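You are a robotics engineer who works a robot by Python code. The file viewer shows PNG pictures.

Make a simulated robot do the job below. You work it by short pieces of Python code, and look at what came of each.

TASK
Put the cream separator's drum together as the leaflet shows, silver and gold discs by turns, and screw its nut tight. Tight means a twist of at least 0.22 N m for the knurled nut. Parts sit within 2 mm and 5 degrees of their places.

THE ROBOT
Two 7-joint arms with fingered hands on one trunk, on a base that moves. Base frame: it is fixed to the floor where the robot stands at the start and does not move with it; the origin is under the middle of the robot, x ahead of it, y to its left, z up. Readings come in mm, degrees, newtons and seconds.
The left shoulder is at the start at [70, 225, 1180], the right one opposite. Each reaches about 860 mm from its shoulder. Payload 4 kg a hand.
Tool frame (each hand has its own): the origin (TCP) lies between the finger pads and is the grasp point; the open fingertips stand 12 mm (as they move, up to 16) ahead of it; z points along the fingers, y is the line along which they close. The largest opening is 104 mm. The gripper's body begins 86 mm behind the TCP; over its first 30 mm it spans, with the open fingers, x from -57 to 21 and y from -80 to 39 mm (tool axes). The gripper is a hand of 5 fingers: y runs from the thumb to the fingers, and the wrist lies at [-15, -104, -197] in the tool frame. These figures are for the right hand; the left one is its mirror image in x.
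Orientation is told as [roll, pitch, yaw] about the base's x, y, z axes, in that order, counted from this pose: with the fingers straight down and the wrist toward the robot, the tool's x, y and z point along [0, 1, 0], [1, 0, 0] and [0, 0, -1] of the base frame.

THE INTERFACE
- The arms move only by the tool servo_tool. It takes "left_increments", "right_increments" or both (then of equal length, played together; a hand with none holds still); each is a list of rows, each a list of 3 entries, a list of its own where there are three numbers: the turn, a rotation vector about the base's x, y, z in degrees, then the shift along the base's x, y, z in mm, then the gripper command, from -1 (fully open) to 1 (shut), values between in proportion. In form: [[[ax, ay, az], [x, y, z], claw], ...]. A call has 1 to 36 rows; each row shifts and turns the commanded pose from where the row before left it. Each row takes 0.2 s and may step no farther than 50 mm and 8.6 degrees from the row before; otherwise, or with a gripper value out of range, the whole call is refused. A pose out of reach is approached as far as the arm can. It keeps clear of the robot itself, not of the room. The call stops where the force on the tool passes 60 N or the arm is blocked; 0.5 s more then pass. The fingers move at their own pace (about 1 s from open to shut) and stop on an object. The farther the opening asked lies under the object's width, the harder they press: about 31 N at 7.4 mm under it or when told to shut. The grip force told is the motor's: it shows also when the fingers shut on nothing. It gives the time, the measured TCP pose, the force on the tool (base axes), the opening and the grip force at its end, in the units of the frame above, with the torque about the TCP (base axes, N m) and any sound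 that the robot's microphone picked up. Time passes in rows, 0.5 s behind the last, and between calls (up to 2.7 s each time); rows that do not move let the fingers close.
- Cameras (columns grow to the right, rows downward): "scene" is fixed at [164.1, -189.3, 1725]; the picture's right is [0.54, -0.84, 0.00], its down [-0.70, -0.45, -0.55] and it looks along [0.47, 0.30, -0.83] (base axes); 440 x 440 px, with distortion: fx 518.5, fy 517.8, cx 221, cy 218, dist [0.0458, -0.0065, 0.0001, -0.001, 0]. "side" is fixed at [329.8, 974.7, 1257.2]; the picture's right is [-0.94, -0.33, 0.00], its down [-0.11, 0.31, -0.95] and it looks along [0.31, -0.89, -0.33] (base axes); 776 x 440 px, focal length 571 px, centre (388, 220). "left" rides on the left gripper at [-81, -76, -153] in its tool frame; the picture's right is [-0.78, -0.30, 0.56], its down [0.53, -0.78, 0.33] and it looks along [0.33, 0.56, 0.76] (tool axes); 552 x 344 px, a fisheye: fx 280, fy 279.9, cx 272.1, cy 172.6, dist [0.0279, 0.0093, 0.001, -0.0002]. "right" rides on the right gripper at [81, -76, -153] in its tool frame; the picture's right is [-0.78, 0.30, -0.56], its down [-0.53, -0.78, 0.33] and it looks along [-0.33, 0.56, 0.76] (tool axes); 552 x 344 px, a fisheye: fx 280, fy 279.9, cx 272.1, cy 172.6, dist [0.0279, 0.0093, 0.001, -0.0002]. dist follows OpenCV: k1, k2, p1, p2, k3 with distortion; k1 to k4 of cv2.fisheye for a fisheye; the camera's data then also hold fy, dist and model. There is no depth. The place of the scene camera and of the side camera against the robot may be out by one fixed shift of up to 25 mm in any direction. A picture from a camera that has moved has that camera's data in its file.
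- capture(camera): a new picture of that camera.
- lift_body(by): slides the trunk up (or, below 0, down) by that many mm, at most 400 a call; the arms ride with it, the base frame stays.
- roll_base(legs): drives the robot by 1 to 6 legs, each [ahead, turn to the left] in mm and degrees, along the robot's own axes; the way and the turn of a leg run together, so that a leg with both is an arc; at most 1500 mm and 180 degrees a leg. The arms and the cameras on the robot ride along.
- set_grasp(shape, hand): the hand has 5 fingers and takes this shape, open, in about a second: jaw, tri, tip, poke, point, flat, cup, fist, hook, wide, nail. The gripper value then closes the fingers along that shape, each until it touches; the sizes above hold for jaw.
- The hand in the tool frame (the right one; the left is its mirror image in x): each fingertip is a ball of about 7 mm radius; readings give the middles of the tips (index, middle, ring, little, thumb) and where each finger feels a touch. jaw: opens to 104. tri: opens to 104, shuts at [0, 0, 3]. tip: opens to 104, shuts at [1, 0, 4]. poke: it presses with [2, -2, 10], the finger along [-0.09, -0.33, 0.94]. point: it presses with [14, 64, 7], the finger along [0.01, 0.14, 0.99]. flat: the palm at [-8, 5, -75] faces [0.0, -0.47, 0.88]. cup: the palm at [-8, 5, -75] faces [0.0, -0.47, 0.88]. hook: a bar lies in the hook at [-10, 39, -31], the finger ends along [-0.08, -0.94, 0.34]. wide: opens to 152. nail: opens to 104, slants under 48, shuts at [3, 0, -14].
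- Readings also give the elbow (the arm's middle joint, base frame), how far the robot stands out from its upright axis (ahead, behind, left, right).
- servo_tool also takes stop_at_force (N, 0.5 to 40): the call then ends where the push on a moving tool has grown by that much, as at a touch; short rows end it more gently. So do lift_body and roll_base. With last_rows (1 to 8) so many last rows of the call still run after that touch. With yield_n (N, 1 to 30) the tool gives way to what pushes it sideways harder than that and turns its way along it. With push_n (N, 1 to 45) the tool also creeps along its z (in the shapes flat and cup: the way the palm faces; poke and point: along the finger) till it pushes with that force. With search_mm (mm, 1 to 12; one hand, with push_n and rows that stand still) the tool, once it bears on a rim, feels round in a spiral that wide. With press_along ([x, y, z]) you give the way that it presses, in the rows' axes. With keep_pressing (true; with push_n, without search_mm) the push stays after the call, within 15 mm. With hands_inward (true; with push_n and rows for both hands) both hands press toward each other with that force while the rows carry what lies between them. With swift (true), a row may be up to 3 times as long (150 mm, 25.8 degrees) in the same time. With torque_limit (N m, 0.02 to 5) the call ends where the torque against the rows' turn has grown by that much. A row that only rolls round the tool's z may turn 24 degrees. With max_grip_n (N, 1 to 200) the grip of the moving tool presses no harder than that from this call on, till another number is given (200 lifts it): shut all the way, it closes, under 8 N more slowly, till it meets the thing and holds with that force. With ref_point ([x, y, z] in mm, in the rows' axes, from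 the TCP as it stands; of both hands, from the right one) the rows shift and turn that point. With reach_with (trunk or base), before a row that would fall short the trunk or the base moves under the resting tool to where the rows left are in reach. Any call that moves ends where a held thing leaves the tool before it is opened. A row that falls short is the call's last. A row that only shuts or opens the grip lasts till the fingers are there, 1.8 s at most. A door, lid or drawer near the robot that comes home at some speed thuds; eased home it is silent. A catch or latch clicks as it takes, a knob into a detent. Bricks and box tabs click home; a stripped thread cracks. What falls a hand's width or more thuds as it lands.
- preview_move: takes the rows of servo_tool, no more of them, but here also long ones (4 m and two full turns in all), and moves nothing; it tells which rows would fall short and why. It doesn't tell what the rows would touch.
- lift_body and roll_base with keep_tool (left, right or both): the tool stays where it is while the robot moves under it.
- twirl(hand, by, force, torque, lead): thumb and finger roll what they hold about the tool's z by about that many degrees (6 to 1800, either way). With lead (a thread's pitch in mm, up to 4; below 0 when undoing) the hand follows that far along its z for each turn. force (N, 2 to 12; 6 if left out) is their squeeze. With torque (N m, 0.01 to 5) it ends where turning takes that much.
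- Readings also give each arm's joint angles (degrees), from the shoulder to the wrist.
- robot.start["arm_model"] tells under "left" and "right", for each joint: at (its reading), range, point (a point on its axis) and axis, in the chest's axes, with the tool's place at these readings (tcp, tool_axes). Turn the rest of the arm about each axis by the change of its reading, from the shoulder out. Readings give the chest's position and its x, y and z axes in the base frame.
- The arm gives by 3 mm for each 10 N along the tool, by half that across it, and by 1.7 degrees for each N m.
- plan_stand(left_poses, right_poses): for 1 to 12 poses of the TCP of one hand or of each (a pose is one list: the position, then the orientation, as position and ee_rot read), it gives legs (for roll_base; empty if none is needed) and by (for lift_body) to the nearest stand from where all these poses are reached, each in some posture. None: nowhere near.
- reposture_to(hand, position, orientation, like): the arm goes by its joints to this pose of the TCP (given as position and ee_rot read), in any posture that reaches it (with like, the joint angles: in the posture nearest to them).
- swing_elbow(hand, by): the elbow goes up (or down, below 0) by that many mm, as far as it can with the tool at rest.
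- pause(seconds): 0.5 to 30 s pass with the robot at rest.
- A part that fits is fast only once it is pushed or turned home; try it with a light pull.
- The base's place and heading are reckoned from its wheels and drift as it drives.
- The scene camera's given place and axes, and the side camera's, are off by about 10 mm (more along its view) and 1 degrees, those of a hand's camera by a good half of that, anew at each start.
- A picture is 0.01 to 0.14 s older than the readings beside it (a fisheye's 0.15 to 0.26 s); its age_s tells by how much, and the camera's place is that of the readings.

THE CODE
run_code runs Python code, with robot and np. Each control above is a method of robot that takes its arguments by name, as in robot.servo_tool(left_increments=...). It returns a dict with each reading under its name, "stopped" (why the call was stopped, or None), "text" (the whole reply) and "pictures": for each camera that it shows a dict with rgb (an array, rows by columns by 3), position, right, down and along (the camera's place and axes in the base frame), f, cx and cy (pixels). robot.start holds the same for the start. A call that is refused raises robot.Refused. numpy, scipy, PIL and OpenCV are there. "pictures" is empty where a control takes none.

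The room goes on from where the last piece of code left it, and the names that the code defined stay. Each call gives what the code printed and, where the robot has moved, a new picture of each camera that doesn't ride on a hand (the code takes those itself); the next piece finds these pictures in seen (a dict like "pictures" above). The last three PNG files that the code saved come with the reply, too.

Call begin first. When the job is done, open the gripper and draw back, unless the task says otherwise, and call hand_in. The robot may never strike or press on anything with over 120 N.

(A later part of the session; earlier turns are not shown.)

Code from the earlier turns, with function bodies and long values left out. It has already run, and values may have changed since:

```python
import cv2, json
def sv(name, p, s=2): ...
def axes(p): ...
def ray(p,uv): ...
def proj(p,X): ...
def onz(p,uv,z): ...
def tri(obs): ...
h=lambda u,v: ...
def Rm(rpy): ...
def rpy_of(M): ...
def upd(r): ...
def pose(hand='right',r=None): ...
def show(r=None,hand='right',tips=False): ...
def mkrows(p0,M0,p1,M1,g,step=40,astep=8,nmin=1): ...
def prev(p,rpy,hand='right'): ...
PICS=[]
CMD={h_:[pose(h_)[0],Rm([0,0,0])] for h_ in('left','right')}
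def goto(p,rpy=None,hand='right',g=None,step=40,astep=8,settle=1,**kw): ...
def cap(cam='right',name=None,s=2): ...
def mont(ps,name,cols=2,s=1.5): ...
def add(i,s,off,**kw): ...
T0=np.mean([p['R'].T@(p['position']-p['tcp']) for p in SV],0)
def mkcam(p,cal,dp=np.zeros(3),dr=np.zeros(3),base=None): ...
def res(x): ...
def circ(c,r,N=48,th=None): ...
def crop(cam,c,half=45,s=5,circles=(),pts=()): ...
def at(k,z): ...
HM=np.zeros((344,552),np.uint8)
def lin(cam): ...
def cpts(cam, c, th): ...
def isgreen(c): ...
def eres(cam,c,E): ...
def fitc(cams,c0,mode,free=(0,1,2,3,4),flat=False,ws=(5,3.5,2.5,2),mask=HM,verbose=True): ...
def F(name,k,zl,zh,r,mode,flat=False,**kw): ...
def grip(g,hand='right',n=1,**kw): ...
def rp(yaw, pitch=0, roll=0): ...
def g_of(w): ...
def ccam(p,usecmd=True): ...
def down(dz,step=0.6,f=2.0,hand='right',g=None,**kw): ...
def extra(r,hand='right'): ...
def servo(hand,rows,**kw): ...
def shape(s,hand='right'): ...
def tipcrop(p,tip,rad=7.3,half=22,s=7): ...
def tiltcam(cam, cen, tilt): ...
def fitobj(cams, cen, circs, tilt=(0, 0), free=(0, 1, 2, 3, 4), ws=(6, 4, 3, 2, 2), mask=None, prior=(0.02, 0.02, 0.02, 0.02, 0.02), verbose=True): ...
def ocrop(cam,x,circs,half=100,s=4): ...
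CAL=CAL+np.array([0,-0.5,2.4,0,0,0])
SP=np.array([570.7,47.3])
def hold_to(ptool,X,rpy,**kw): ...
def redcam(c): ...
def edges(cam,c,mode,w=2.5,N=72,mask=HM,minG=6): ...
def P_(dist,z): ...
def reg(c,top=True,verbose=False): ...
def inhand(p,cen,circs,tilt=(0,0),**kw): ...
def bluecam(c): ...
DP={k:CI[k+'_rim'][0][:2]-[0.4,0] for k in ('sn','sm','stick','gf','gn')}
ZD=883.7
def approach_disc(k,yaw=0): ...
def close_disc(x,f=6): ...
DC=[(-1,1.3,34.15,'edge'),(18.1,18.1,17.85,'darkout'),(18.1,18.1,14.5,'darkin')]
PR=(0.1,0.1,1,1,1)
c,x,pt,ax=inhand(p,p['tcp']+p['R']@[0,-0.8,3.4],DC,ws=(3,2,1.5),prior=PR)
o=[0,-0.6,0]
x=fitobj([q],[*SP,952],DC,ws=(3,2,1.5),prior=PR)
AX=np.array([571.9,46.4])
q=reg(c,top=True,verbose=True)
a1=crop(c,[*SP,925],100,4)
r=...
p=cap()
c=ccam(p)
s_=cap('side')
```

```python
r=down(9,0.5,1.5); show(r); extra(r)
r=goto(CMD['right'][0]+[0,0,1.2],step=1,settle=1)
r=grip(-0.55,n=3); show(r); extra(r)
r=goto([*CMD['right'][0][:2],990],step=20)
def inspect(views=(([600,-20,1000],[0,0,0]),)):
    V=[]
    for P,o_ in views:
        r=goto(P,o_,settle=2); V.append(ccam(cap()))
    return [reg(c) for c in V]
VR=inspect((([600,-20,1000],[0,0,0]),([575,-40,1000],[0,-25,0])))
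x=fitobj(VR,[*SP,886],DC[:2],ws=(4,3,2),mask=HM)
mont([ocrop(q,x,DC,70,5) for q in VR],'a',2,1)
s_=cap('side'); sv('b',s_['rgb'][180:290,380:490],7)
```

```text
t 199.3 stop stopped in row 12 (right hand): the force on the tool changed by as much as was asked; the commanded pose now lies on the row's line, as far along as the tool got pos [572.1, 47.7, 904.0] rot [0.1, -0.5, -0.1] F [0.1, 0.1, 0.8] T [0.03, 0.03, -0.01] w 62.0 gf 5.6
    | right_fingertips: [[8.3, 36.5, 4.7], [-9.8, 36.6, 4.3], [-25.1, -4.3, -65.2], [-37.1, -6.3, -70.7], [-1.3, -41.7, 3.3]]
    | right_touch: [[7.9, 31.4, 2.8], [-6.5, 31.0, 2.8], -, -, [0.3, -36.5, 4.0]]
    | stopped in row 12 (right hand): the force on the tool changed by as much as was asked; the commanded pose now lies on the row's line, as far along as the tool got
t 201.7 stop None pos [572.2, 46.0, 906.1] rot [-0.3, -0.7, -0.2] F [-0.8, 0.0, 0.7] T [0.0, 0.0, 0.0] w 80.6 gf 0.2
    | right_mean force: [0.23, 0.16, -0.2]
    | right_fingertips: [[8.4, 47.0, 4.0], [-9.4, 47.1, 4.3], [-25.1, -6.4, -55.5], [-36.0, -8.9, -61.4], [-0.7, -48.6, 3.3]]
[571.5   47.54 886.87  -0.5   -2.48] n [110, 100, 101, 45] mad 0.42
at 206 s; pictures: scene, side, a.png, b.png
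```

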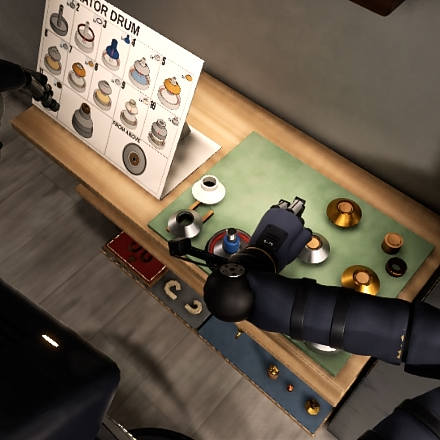

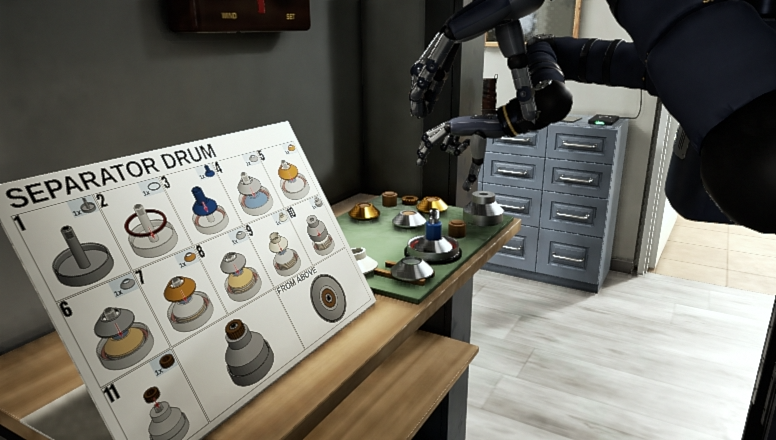

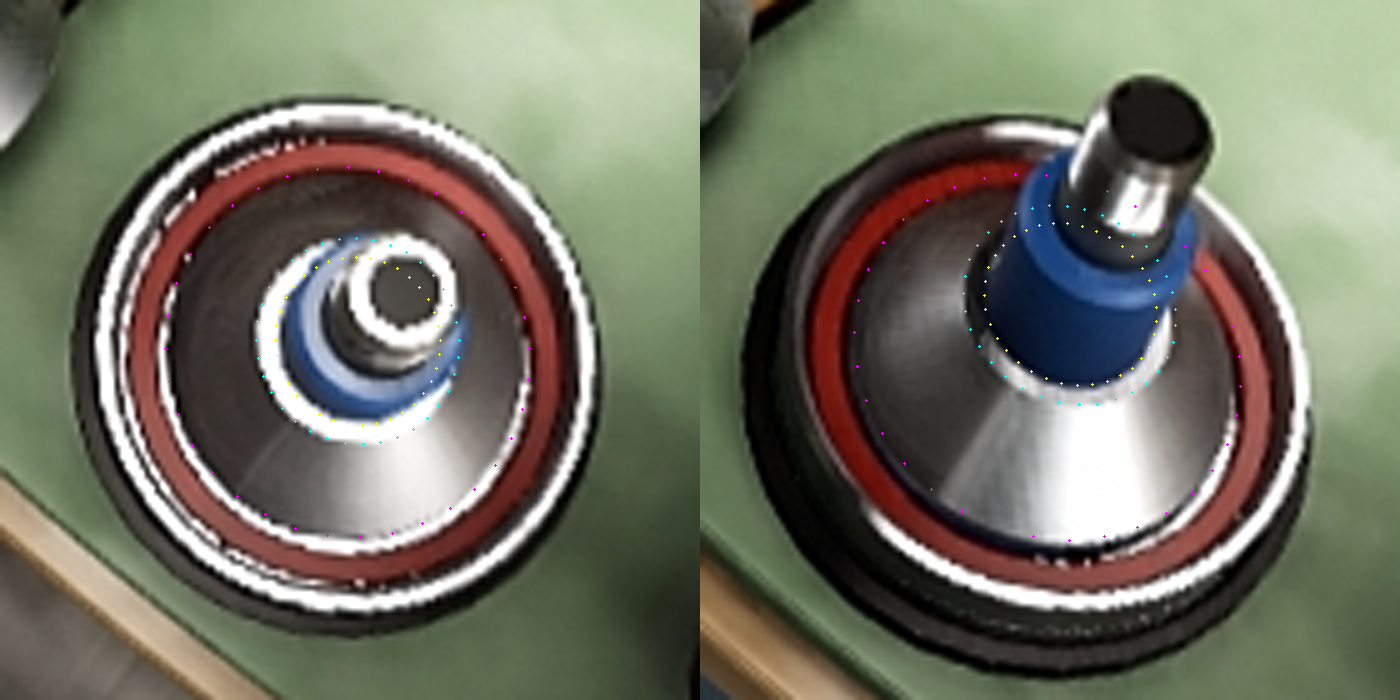

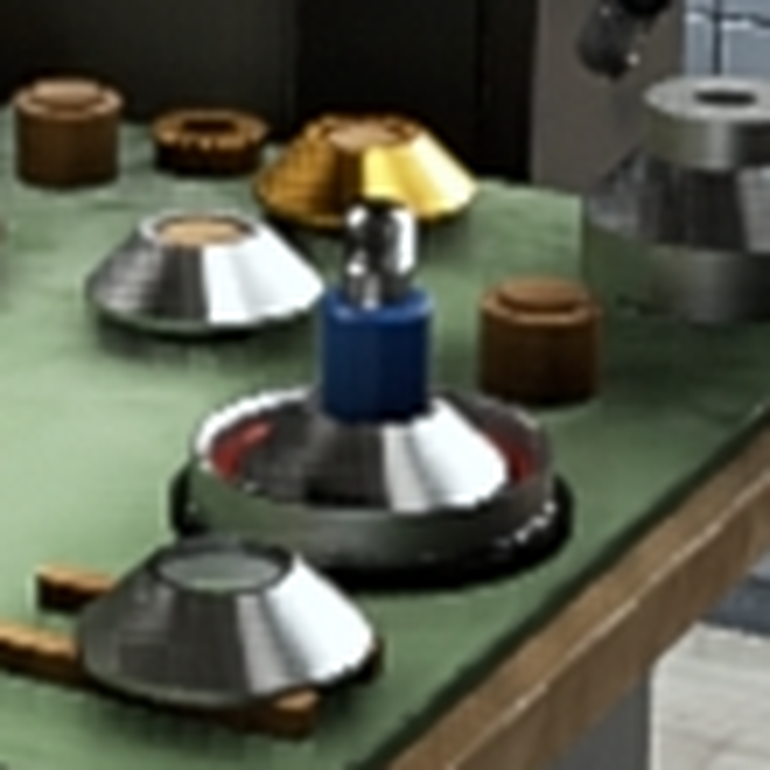

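```python
DCS=[(-1,1.3,34.15,'sil'),(18.1,18.1,17.85,'edge')]
def approach_disc(k,yaw=0,g=-0.58):
    o=[0,-0.6,yaw]; tp=np.array([0,0.7,3.45])
    if CMD['right'][0][2]<984: goto([*CMD['right'][0][:2],986])
    r=hold_to(tp,[*DP[k],990],o,g=g); r=hold_to(tp,[*DP[k],915],o,step=25,settle=2)
    p=cap(); c=ccam(p); x=fitobj([c],[*DP[k],ZD],DCS,free=(0,1),ws=(4,2,2)); cen=(x[:2]+DP[k])/2 if np.linalg.norm(x[:2]-DP[k])<3 else DP[k]
    r=hold_to(tp,[*cen,ZD+8],o,step=12,settle=0); r=hold_to(tp,[*cen,ZD-0.5],o,step=2,settle=1,stop_at_force=2.5); show(r); extra(r); print(r['right_elbow'])
    p=cap(); c=ccam(p); x=fitobj([c],[*cen,ZD],DCS,free=(0,1,2),ws=(3,2,2)); return c,x,r
def close_disc(f=6):
    r=grip(1,n=3,max_grip_n=f); show(r); extra(r)
    r=goto(CMD['right'][0]+[0,0,10],step=2,settle=2); show(r); extra(r)
    if r['stopped']: return None
    p=cap(); return inhand(p,p['tcp']+p['R']@[0,-0.3,3.0],DC,ws=(3,2,1.5),prior=PR)
c,x,r=approach_disc('gn'); a1=ocrop(c,x,DC,100)
if not r['stopped']:
    c,x,pt,ax=close_disc()
    mont([a1,ocrop(c,x,DC,100)],'a',2,1)
```

```text
[ 638.57 -184.35  883.7     0.      0.  ] n [29, 117] mad 0.12
t 210.9 stop None pos [636.6, -185.2, 886.7] rot [-0.3, -0.7, 0.1] F [0.2, -1.0, -1.0] T [-0.04, 0.0, 0.01] w 82.3 gf 0.0
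    | right_fingertips: [[8.9, 48.2, 4.4], [-9.1, 48.0, 3.9], [-25.1, -6.4, -55.5], [-36.0, -8.9, -61.4], [-0.3, -50.3, 3.0]]
[373.0, -460.0, 1158.5]
[ 637.51 -184.31  883.73    0.      0.  ] n [20, 100] mad 0.21
t 212.6 stop None pos [636.9, -185.0, 886.5] rot [-0.3, -0.7, 0.1] F [1.2, -0.1, -0.5] T [-0.02, 0.01, 0.01] w 61.8 gf 6.0
    | right_mean force: [0.27, -0.17, -0.1]
    | right_fingertips: [[9.7, 35.4, 4.8], [-9.2, 36.2, 3.7], [-24.5, -7.0, -60.9], [-36.3, -8.3, -66.0], [-1.0, -41.2, 3.2]]
    | right_touch: [[7.8, 30.6, 4.0], [-7.1, 30.8, 3.9], -, -, [0.3, -34.8, 2.8]]
t 214.1 stop None pos [637.0, -184.6, 896.2] rot [-0.3, -0.7, 0.1] F [0.6, -0.1, -0.1] T [-0.01, -0.01, 0.0] w 61.8 gf 6.1
    | right_mean force: [-0.05, 0.09, -0.01]
    | right_fingertips: [[9.7, 35.4, 4.8], [-9.2, 36.2, 3.7], [-24.7, -3.8, -66.8], [-36.8, -5.0, -71.8], [-1.0, -41.2, 3.2]]
    | right_touch: [[7.9, 31.4, 4.1], [-6.7, 30.2, 3.6], -, -, [0.1, -34.7, 3.2]]
[ 636.28 -184.16  894.19   -1.06    0.11] n [70, 82, 120] mad 0.13
  in tool [ 0.64 -0.71  2.23] axis [0.85 0.78]
at 214 s; pictures: scene, side, a.png
```

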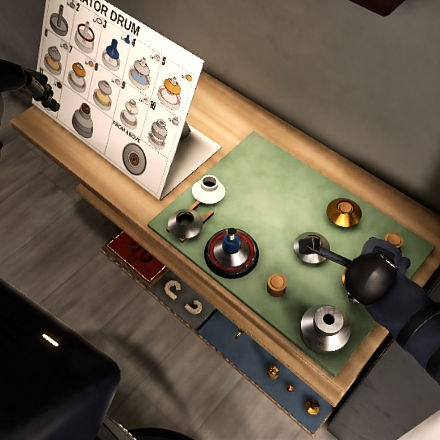

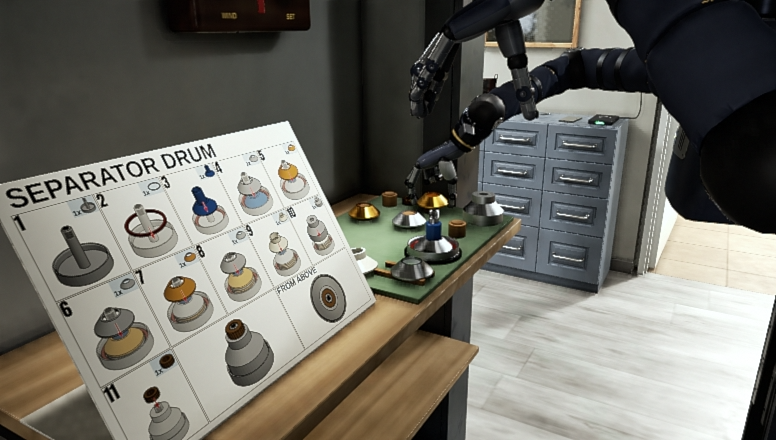

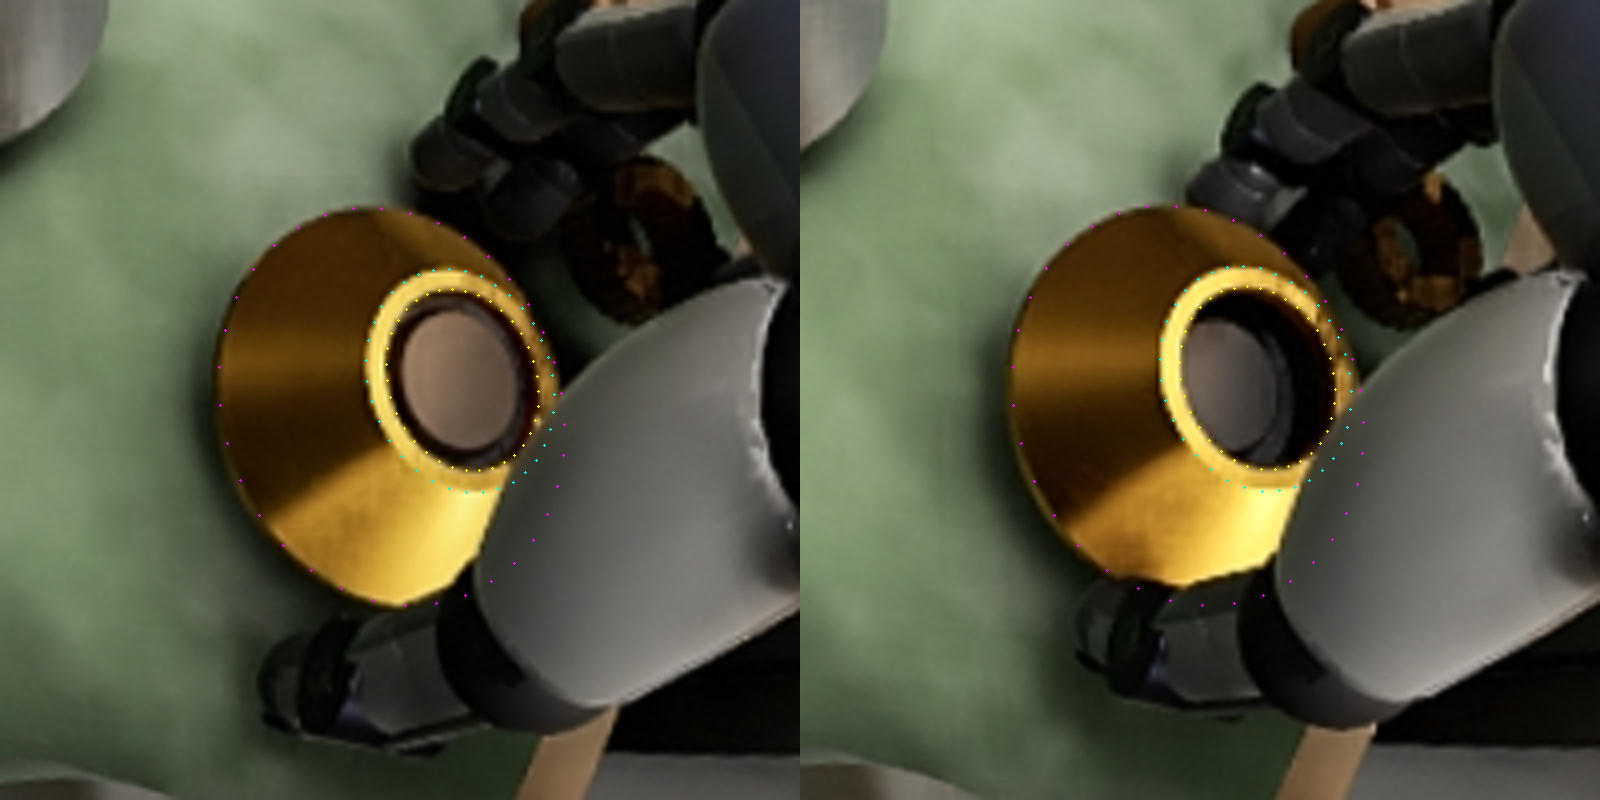

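```python
def place_disc(pt):
    o=[0,-0.6,0]
    r=goto([*CMD['right'][0][:2],985],step=15)
    if r['stopped']: show(r); return r
    r=hold_to(pt,[*AX,980],o,step=20,astep=4)
    if r['stopped']: show(r); return r
    r=hold_to(pt,[*AX,950],o,step=8,stop_at_force=2.5)
    if r['stopped']: show(r); return r
    r=hold_to(pt,[*AX,926],o,step=3,stop_at_force=2.5,settle=1); show(r)
    if r['stopped']: return r
    p=cap(); c=ccam(p); q=reg(c,top=True); a1=crop(c,[*SP,925],100,4)
    cur=c['position']+p['R']@(pt-T0-CAL[:3]); e=SP+q['shift']+[0.6,0]-cur[:2]; print('shift',q['shift'],'err',e)
    if np.linalg.norm(e)<3: r=goto(CMD['right'][0]+[*(0.8*e),0],step=1,settle=0)
    r=down(19,0.8,2.0); show(r); extra(r)
    if not r['stopped']: r=down(10,0.5,1.5); show(r); extra(r)
    p=cap(); c=ccam(p); mont([a1,crop(c,[*SP,915],100,4)],'a',2,1)
    return r
def release_disc(z):
    r=goto(CMD['right'][0]+[0,0,1.0],step=1,settle=1)
    r=grip(-0.55,n=3); show(r); extra(r)
    r=goto([*CMD['right'][0][:2],990],step=20)
    VR=inspect((([600,-20,1000],[0,0,0]),([575,-40,1000],[0,-25,0])))
    x=fitobj(VR,[*SP,z],DC[:2],ws=(4,3,2),mask=HM)
    s_=cap('side')
    mont([ocrop(q,x,DC,65,4) for q in VR]+[cv2.resize(s_['rgb'][195:275,393:473],(520,520),interpolation=cv2.INTER_CUBIC)],'b',3,1); return x
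r=place_disc(pt)
if r['right_position'][2]<908: x=release_disc(890)
```

```text
t 222.9 stop None pos [573.1, 45.2, 927.6] rot [0.1, -0.5, 0.1] F [-0.3, 0.0, -0.3] T [-0.03, 0.0, 0.01] w 61.0 gf 6.0
shift [ 0.92 -0.05] err [0.12 0.97]
t 228.3 stop None pos [571.5, 46.8, 908.6] rot [0.1, -0.5, 0.1] F [0.3, -0.4, -0.8] T [-0.02, -0.01, 0.03] w 61.0 gf 5.5
    | right_fingertips: [[9.7, 35.4, 4.8], [-9.2, 36.2, 3.7], [-24.7, -3.8, -66.8], [-36.8, -5.0, -71.8], [-0.2, -40.8, 3.3]]
    | right_touch: [[9.0, 31.0, 4.2], [-7.1, 31.2, 4.1], -, -, [-0.9, -35.1, 3.0]]
t 231.8 stop stopped in row 15 (right hand): the force on the tool changed by as much as was asked; the commanded pose now lies on the row's line, as far along as the tool got pos [573.4, 46.0, 901.5] rot [0.1, -0.4, 0.1] F [1.2, 0.4, 0.9] T [0.02, 0.02, -0.03] w 61.0 gf 6.4
    | right_fingertips: [[9.7, 35.4, 4.8], [-9.2, 36.2, 3.7], [-24.7, -3.8, -66.8], [-36.8, -5.0, -71.8], [0.7, -41.1, 3.0]]
    | right_touch: [[9.2, 30.9, 3.4], [-6.8, 30.9, 4.0], -, -, [0.6, -37.4, 4.7]]
    | stopped in row 15 (right hand): the force on the tool changed by as much as was asked; the commanded pose now lies on the row's line, as far along as the tool got
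t 234.2 stop None pos [571.8, 46.2, 902.9] rot [0.1, -0.5, 0.1] F [-1.3, -0.7, 0.6] T [0.02, 0.0, -0.02] w 80.8 gf 0.1
    | right_mean force: [0.63, -0.18, 0.35]
    | right_fingertips: [[8.8, 48.2, 3.3], [-9.0, 48.0, 3.9], [-25.0, -6.9, -56.1], [-35.8, -9.1, -61.2], [-0.6, -47.9, 2.8]]
[571.73  47.26 890.39  -0.35   0.63] n [114, 111, 83, 50] mad 0.24
at 238 s; pictures: scene, side, a.png, b.png
```

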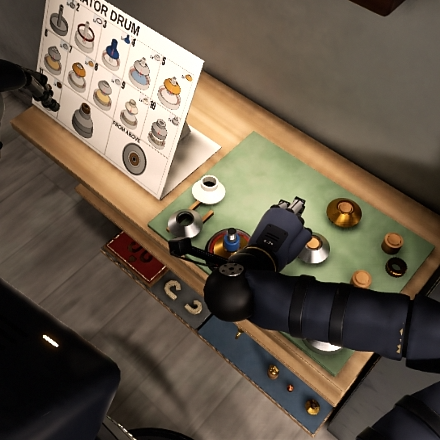

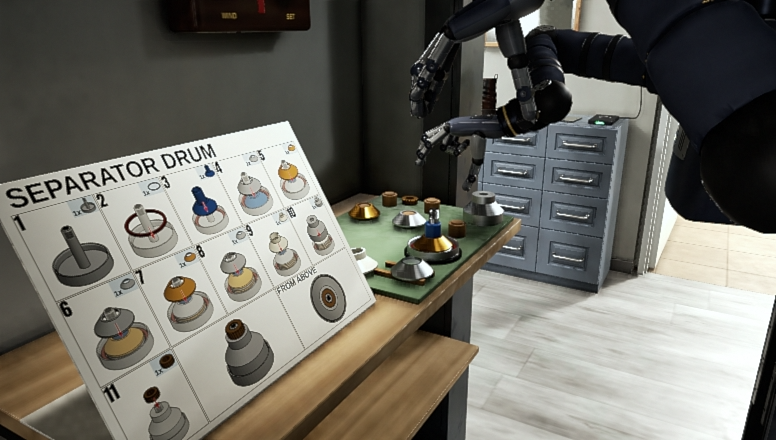

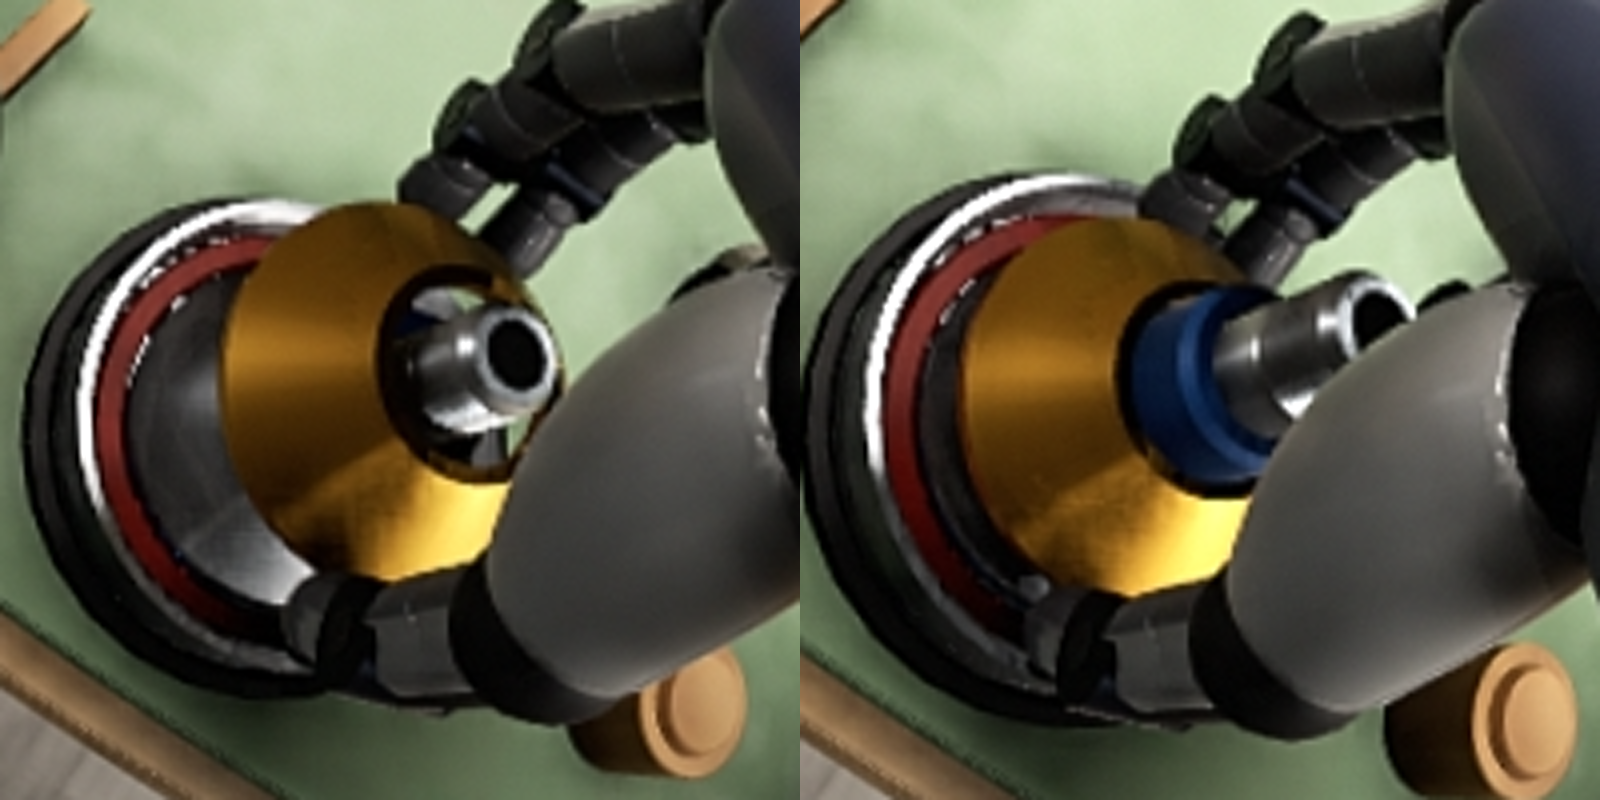

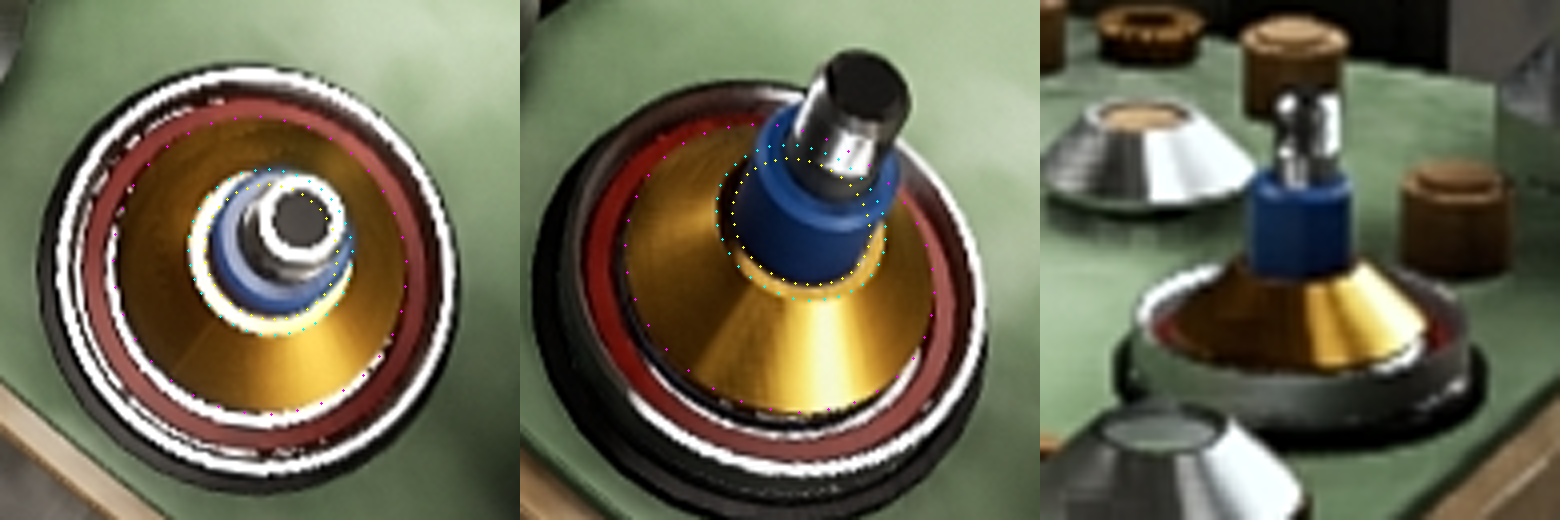

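```python
AX=np.array([571.7,46.9])
c,x,r=approach_disc('sm'); a1=ocrop(c,x,DC,100)
if not r['stopped']:
    c,x,pt,ax=close_disc()
    mont([a1,ocrop(c,x,DC,100)],'a',2,1)
```

```text
[658.08 -78.49 883.7    0.     0.  ] n [82, 117] mad 0.17
t 242.6 stop None pos [655.7, -78.9, 886.4] rot [0.0, -0.6, 0.1] F [-0.2, -0.8, -0.7] T [0.01, 0.02, 0.01] w 82.0 gf 0.1
    | right_fingertips: [[8.8, 48.2, 3.3], [-9.0, 48.0, 3.9], [-25.0, -6.7, -54.5], [-35.8, -9.1, -61.2], [-0.5, -49.2, 3.2]]
[437.0, -372.3, 1168.3]
[657.36 -78.79 881.45   0.     0.  ] n [58, 98] mad 0.24
t 244.3 stop None pos [655.9, -78.9, 886.7] rot [0.0, -0.6, 0.0] F [1.0, 0.7, -0.1] T [-0.01, -0.02, 0.01] w 62.3 gf 6.4
    | right_mean force: [-0.02, 0.01, -0.05]
    | right_fingertips: [[8.4, 39.2, 4.2], [-9.5, 38.4, 4.8], [-25.3, -7.1, -61.4], [-35.4, -8.5, -67.2], [0.2, -38.7, 2.8]]
    | right_touch: [[6.8, 33.8, 4.6], [-6.7, 33.7, 4.1], -, -, [0.0, -33.1, 3.3]]
t 246.0 stop None pos [656.0, -79.9, 897.9] rot [0.0, -0.6, 0.1] F [-0.3, 0.5, -0.1] T [0.01, 0.03, -0.01] w 62.4 gf 6.5
    | right_mean force: [0.12, -0.08, -0.28]
    | right_fingertips: [[8.4, 39.2, 4.2], [-9.5, 38.4, 4.8], [-25.2, -4.0, -65.9], [-37.0, -4.6, -70.7], [0.2, -38.7, 2.8]]
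    | right_touch: [[8.2, 32.9, 4.1], [-7.2, 33.3, 3.7], -, -, [0.1, -32.7, 3.1]]
[657.58 -78.9  894.74  -0.46  -0.16] n [68, 74, 113] mad 0.15
  in tool [0.32 1.4  2.52] axis [0.46 0.44]
at 246 s; pictures: scene, side, a.png
```

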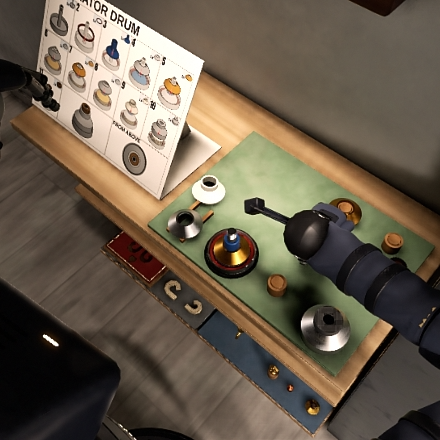

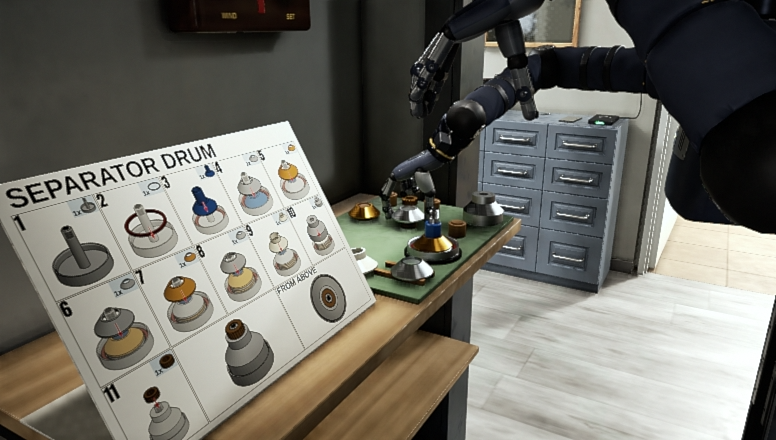

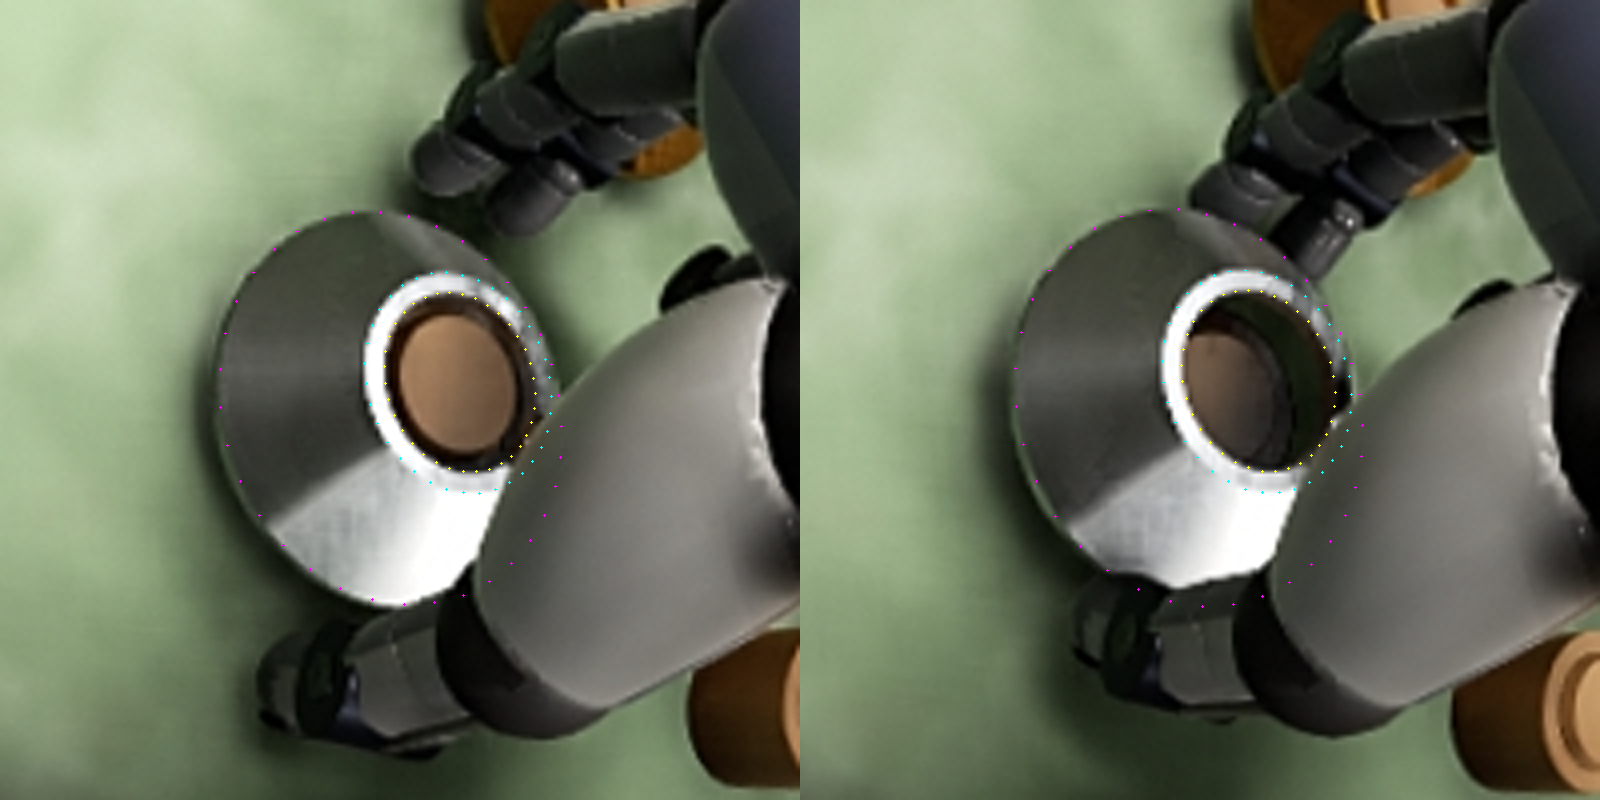

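```python
r=place_disc(pt)
if r['right_position'][2]<908: x=release_disc(894.3)
```

```text
t 253.4 stop None pos [570.0, 46.9, 928.5] rot [0.1, -0.8, 0.0] F [0.0, -0.4, -0.5] T [-0.06, -0.03, 0.01] w 62.3 gf 5.8
shift [-0.62 -0.52] err [-1.1  -0.39]
t 259.0 stop None pos [568.6, 46.6, 909.0] rot [0.1, -0.7, 0.0] F [0.5, 0.9, 0.0] T [-0.04, -0.04, 0.03] w 62.9 gf 6.0
    | right_fingertips: [[8.6, 38.5, 4.7], [-8.4, 38.4, 3.9], [-25.2, -4.0, -65.9], [-37.0, -4.6, -70.7], [-0.2, -39.0, 2.2]]
    | right_touch: [[8.7, 33.1, 3.7], [-6.1, 33.5, 4.5], -, -, [-0.1, -33.4, 3.3]]
t 262.0 stop stopped in row 13 (right hand): the force on the tool changed by as much as was asked; the commanded pose now lies on the row's line, as far along as the tool got pos [569.0, 45.7, 903.7] rot [0.1, -0.7, 0.0] F [-0.4, -0.5, 0.3] T [-0.01, 0.04, -0.01] w 61.4 gf 5.6
    | right_fingertips: [[8.6, 38.5, 4.7], [-8.7, 38.1, 4.1], [-25.2, -4.0, -65.9], [-37.0, -4.6, -70.7], [-0.2, -39.0, 2.2]]
    | right_touch: [[7.9, 33.4, 3.9], [-6.9, 32.6, 3.3], -, -, [1.6, -33.6, 4.1]]
    | stopped in row 13 (right hand): the force on the tool changed by as much as was asked; the commanded pose now lies on the row's line, as far along as the tool got
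t 264.1 stop None pos [568.9, 46.7, 905.0] rot [0.1, -0.7, 0.0] F [0.4, 0.6, -0.7] T [-0.05, -0.02, 0.03] w 81.2 gf 0.2
    | right_mean force: [0.22, 0.21, -0.17]
    | right_fingertips: [[8.5, 47.1, 4.1], [-9.6, 47.4, 3.6], [-24.4, -6.9, -55.2], [-35.9, -8.8, -62.2], [0.4, -49.1, 2.1]]
[570.53  47.15 895.22  -0.59   0.99] n [115, 118, 105, 50] mad 0.32
at 268 s; pictures: scene, side, a.png, b.png
```

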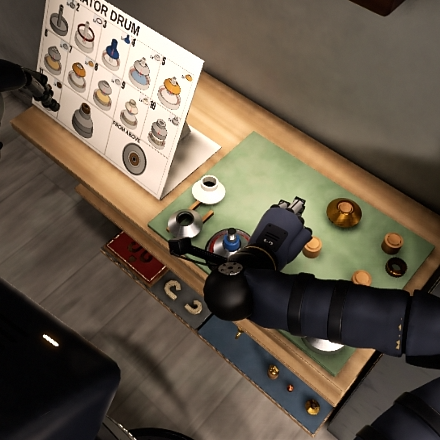

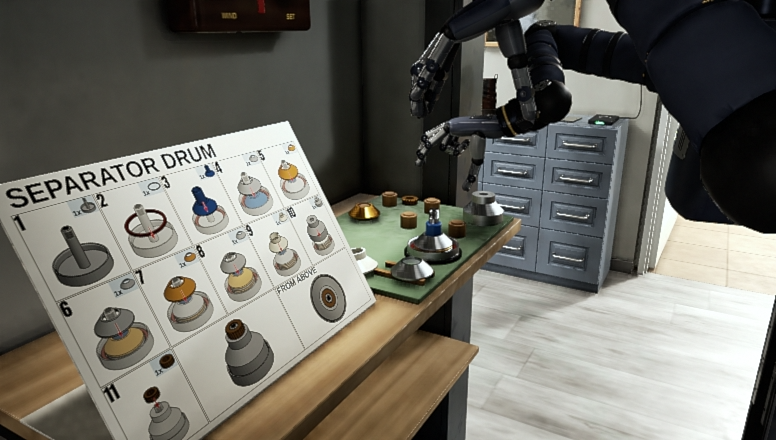

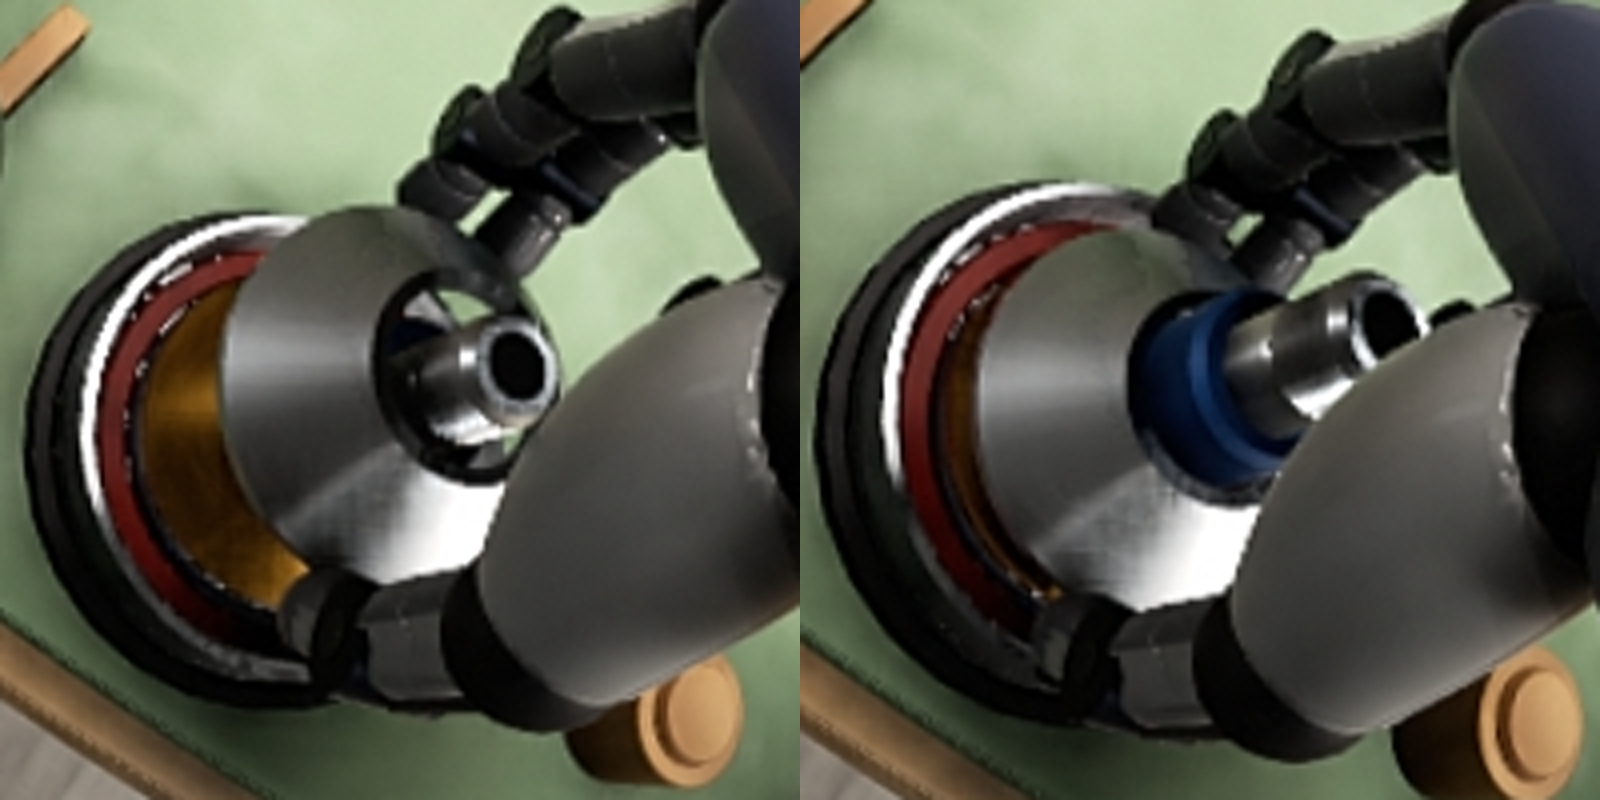

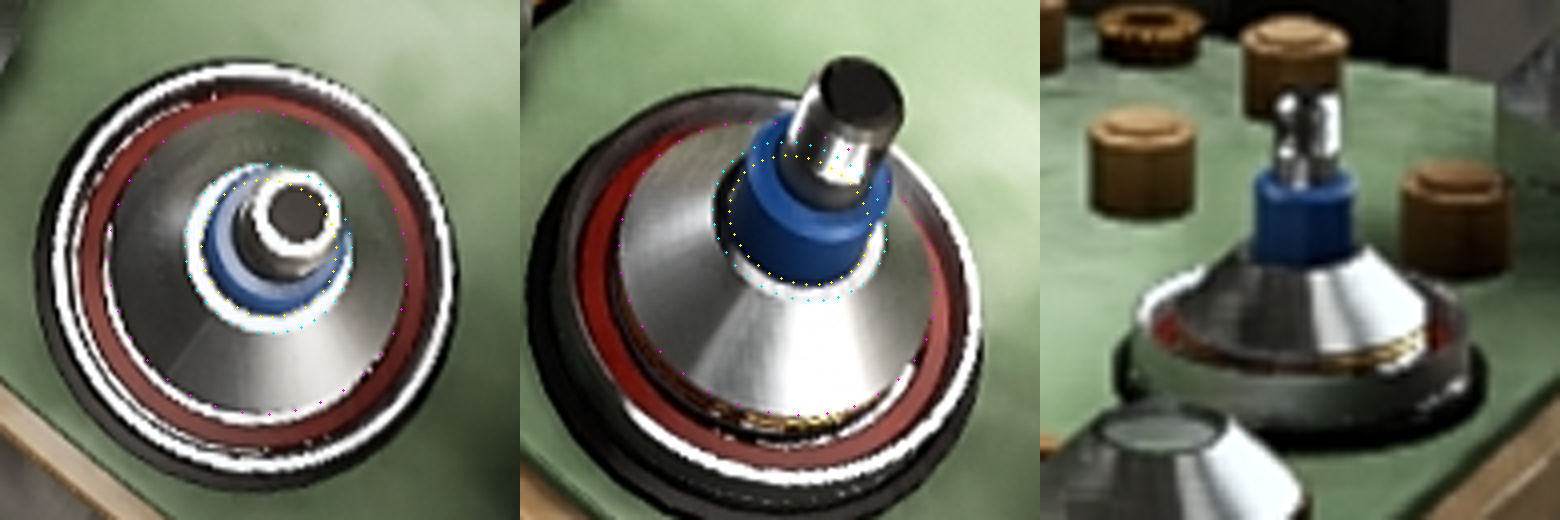

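```python
AX=np.array([571.3,46.9])
c,x,r=approach_disc('gf'); a1=ocrop(c,x,DC,100)
if not r['stopped']:
    c,x,pt,ax=close_disc()
    mont([a1,ocrop(c,x,DC,100)],'a',2,1)
```

```text
[760.06 -96.75 883.7    0.     0.  ] n [45, 120] mad 0.1
t 272.6 stop None pos [759.3, -97.0, 885.6] rot [0.3, -0.6, 0.1] F [0.1, -0.5, -0.7] T [-0.01, 0.02, -0.02] w 81.6 gf 0.3
    | right_fingertips: [[8.5, 47.1, 4.1], [-8.5, 48.4, 4.5], [-24.4, -6.9, -55.2], [-35.9, -8.8, -62.2], [0.4, -49.1, 2.1]]
[445.9, -334.6, 1164.6]
[760.7  -96.86 884.17   0.     0.  ] n [32, 87] mad 0.23
t 274.3 stop None pos [759.6, -97.0, 885.6] rot [0.3, -0.6, 0.1] F [-0.1, -0.2, 0.2] T [-0.03, -0.01, -0.01] w 63.1 gf 5.5
    | right_mean force: [-0.21, -0.16, 0.06]
    | right_fingertips: [[8.7, 39.4, 4.0], [-7.9, 38.6, 4.2], [-25.6, -7.1, -58.8], [-36.0, -8.5, -64.8], [0.1, -38.9, 3.1]]
    | right_touch: [[8.2, 33.4, 4.1], [-6.0, 33.7, 2.9], -, -, [0.4, -32.8, 3.0]]
t 275.9 stop None pos [758.9, -96.0, 895.7] rot [0.3, -0.6, 0.1] F [-1.3, 0.4, -0.2] T [0.0, -0.03, 0.02] w 63.0 gf 5.6
    | right_mean force: [-0.4, 0.44, -0.6]
    | right_fingertips: [[8.7, 39.4, 4.0], [-7.9, 38.6, 4.2], [-24.8, -5.3, -67.3], [-37.2, -4.9, -71.2], [0.4, -38.6, 3.1]]
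    | right_touch: [[9.0, 33.9, 4.1], [-6.3, 34.4, 4.1], -, -, [-0.9, -33.2, 2.7]]
[761.26 -95.81 893.47   0.28  -0.42] n [79, 88, 114] mad 0.18
  in tool [0.72 1.93 2.64] axis [-0.07  0.17]
at 276 s; pictures: scene, side, a.png
```

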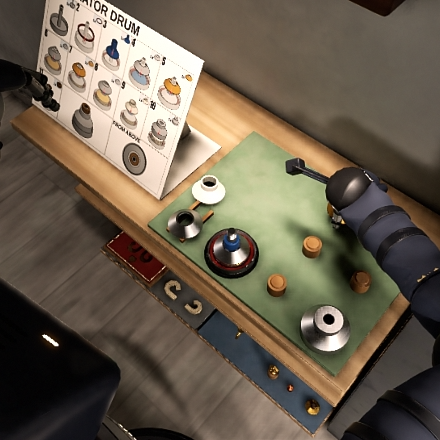

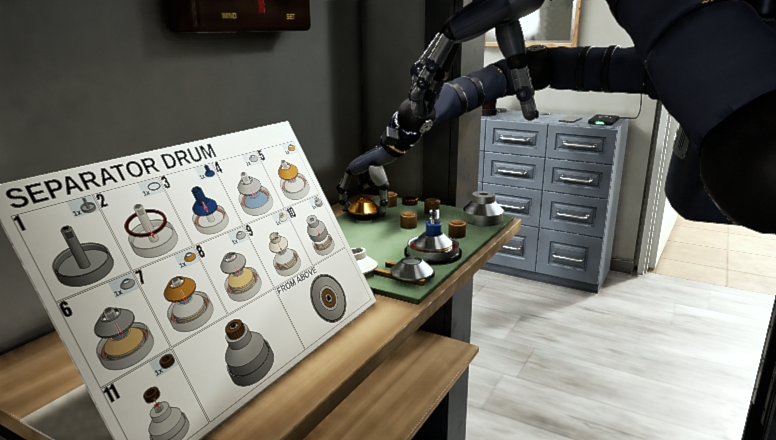

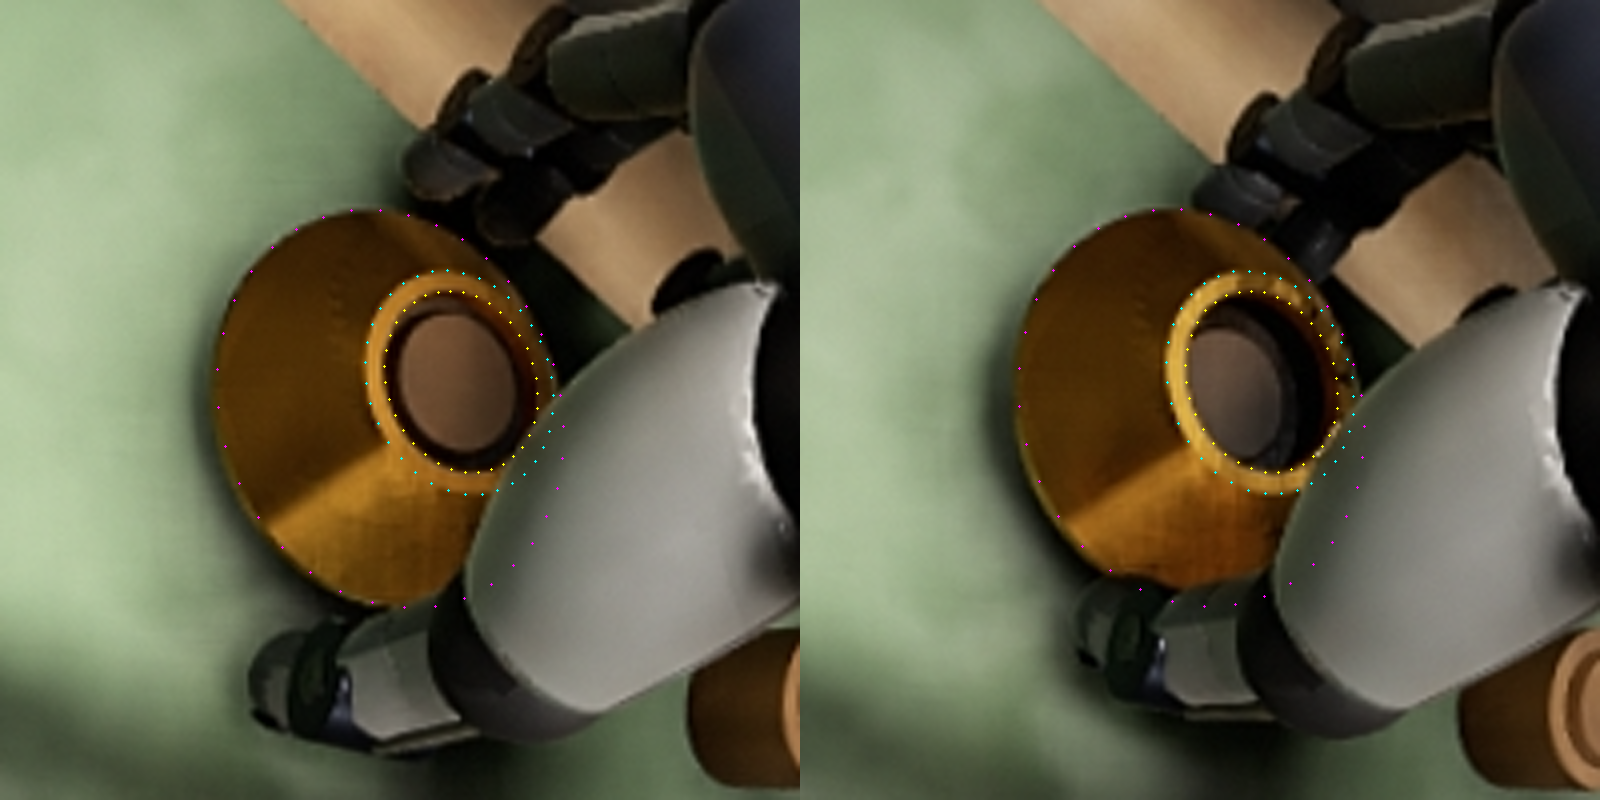

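```python
r=place_disc(pt)
if r['right_position'][2]<908: x=release_disc(899)
```

```text
t 284.1 stop None pos [570.3, 45.1, 929.5] rot [-0.4, -0.4, -0.1] F [-0.2, -0.2, 0.1] T [-0.03, 0.02, 0.01] w 63.7 gf 6.1
shift [-0.01  0.52] err [-0.21  1.97]
t 289.8 stop None pos [569.1, 47.1, 910.3] rot [-0.4, -0.5, -0.1] F [1.2, 0.4, -1.4] T [0.01, 0.0, 0.0] w 62.7 gf 5.7
    | right_fingertips: [[8.4, 39.4, 4.1], [-8.1, 38.0, 4.5], [-24.8, -5.3, -67.3], [-37.2, -4.9, -71.2], [-0.7, -39.2, 2.5]]
    | right_touch: [[7.8, 32.8, 4.4], [-6.8, 33.5, 4.4], -, -, [-0.3, -33.8, 2.5]]
t 293.7 stop stopped in row 17 (right hand): the force on the tool changed by as much as was asked; the commanded pose now lies on the row's line, as far along as the tool got pos [568.9, 47.6, 903.9] rot [-0.4, -0.4, -0.1] F [0.3, 1.1, -0.2] T [-0.01, 0.02, 0.03] w 62.1 gf 5.9
    | right_fingertips: [[8.4, 39.4, 4.1], [-8.2, 39.8, 3.4], [-24.8, -5.3, -67.3], [-37.2, -4.9, -71.2], [-0.5, -38.0, 2.5]]
    | right_touch: [[8.6, 33.9, 4.2], [-7.7, 32.7, 4.5], -, -, [-0.5, -33.5, 3.9]]
    | stopped in row 17 (right hand): the force on the tool changed by as much as was asked; the commanded pose now lies on the row's line, as far along as the tool got
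t 295.9 stop None pos [569.5, 47.7, 904.3] rot [-0.1, -0.8, -0.1] F [0.6, -0.4, -0.7] T [0.01, -0.01, -0.01] w 81.5 gf 0.0
    | right_mean force: [-0.07, 0.09, 0.12]
    | right_fingertips: [[9.3, 47.4, 3.6], [-8.6, 48.4, 3.9], [-24.5, -7.4, -55.9], [-36.5, -7.8, -61.6], [0.6, -48.3, 2.1]]
[570.72  48.21 898.36  -0.33   0.57] n [94, 119, 102, 46] mad 0.25
at 300 s; pictures: scene, side, a.png, b.png
```

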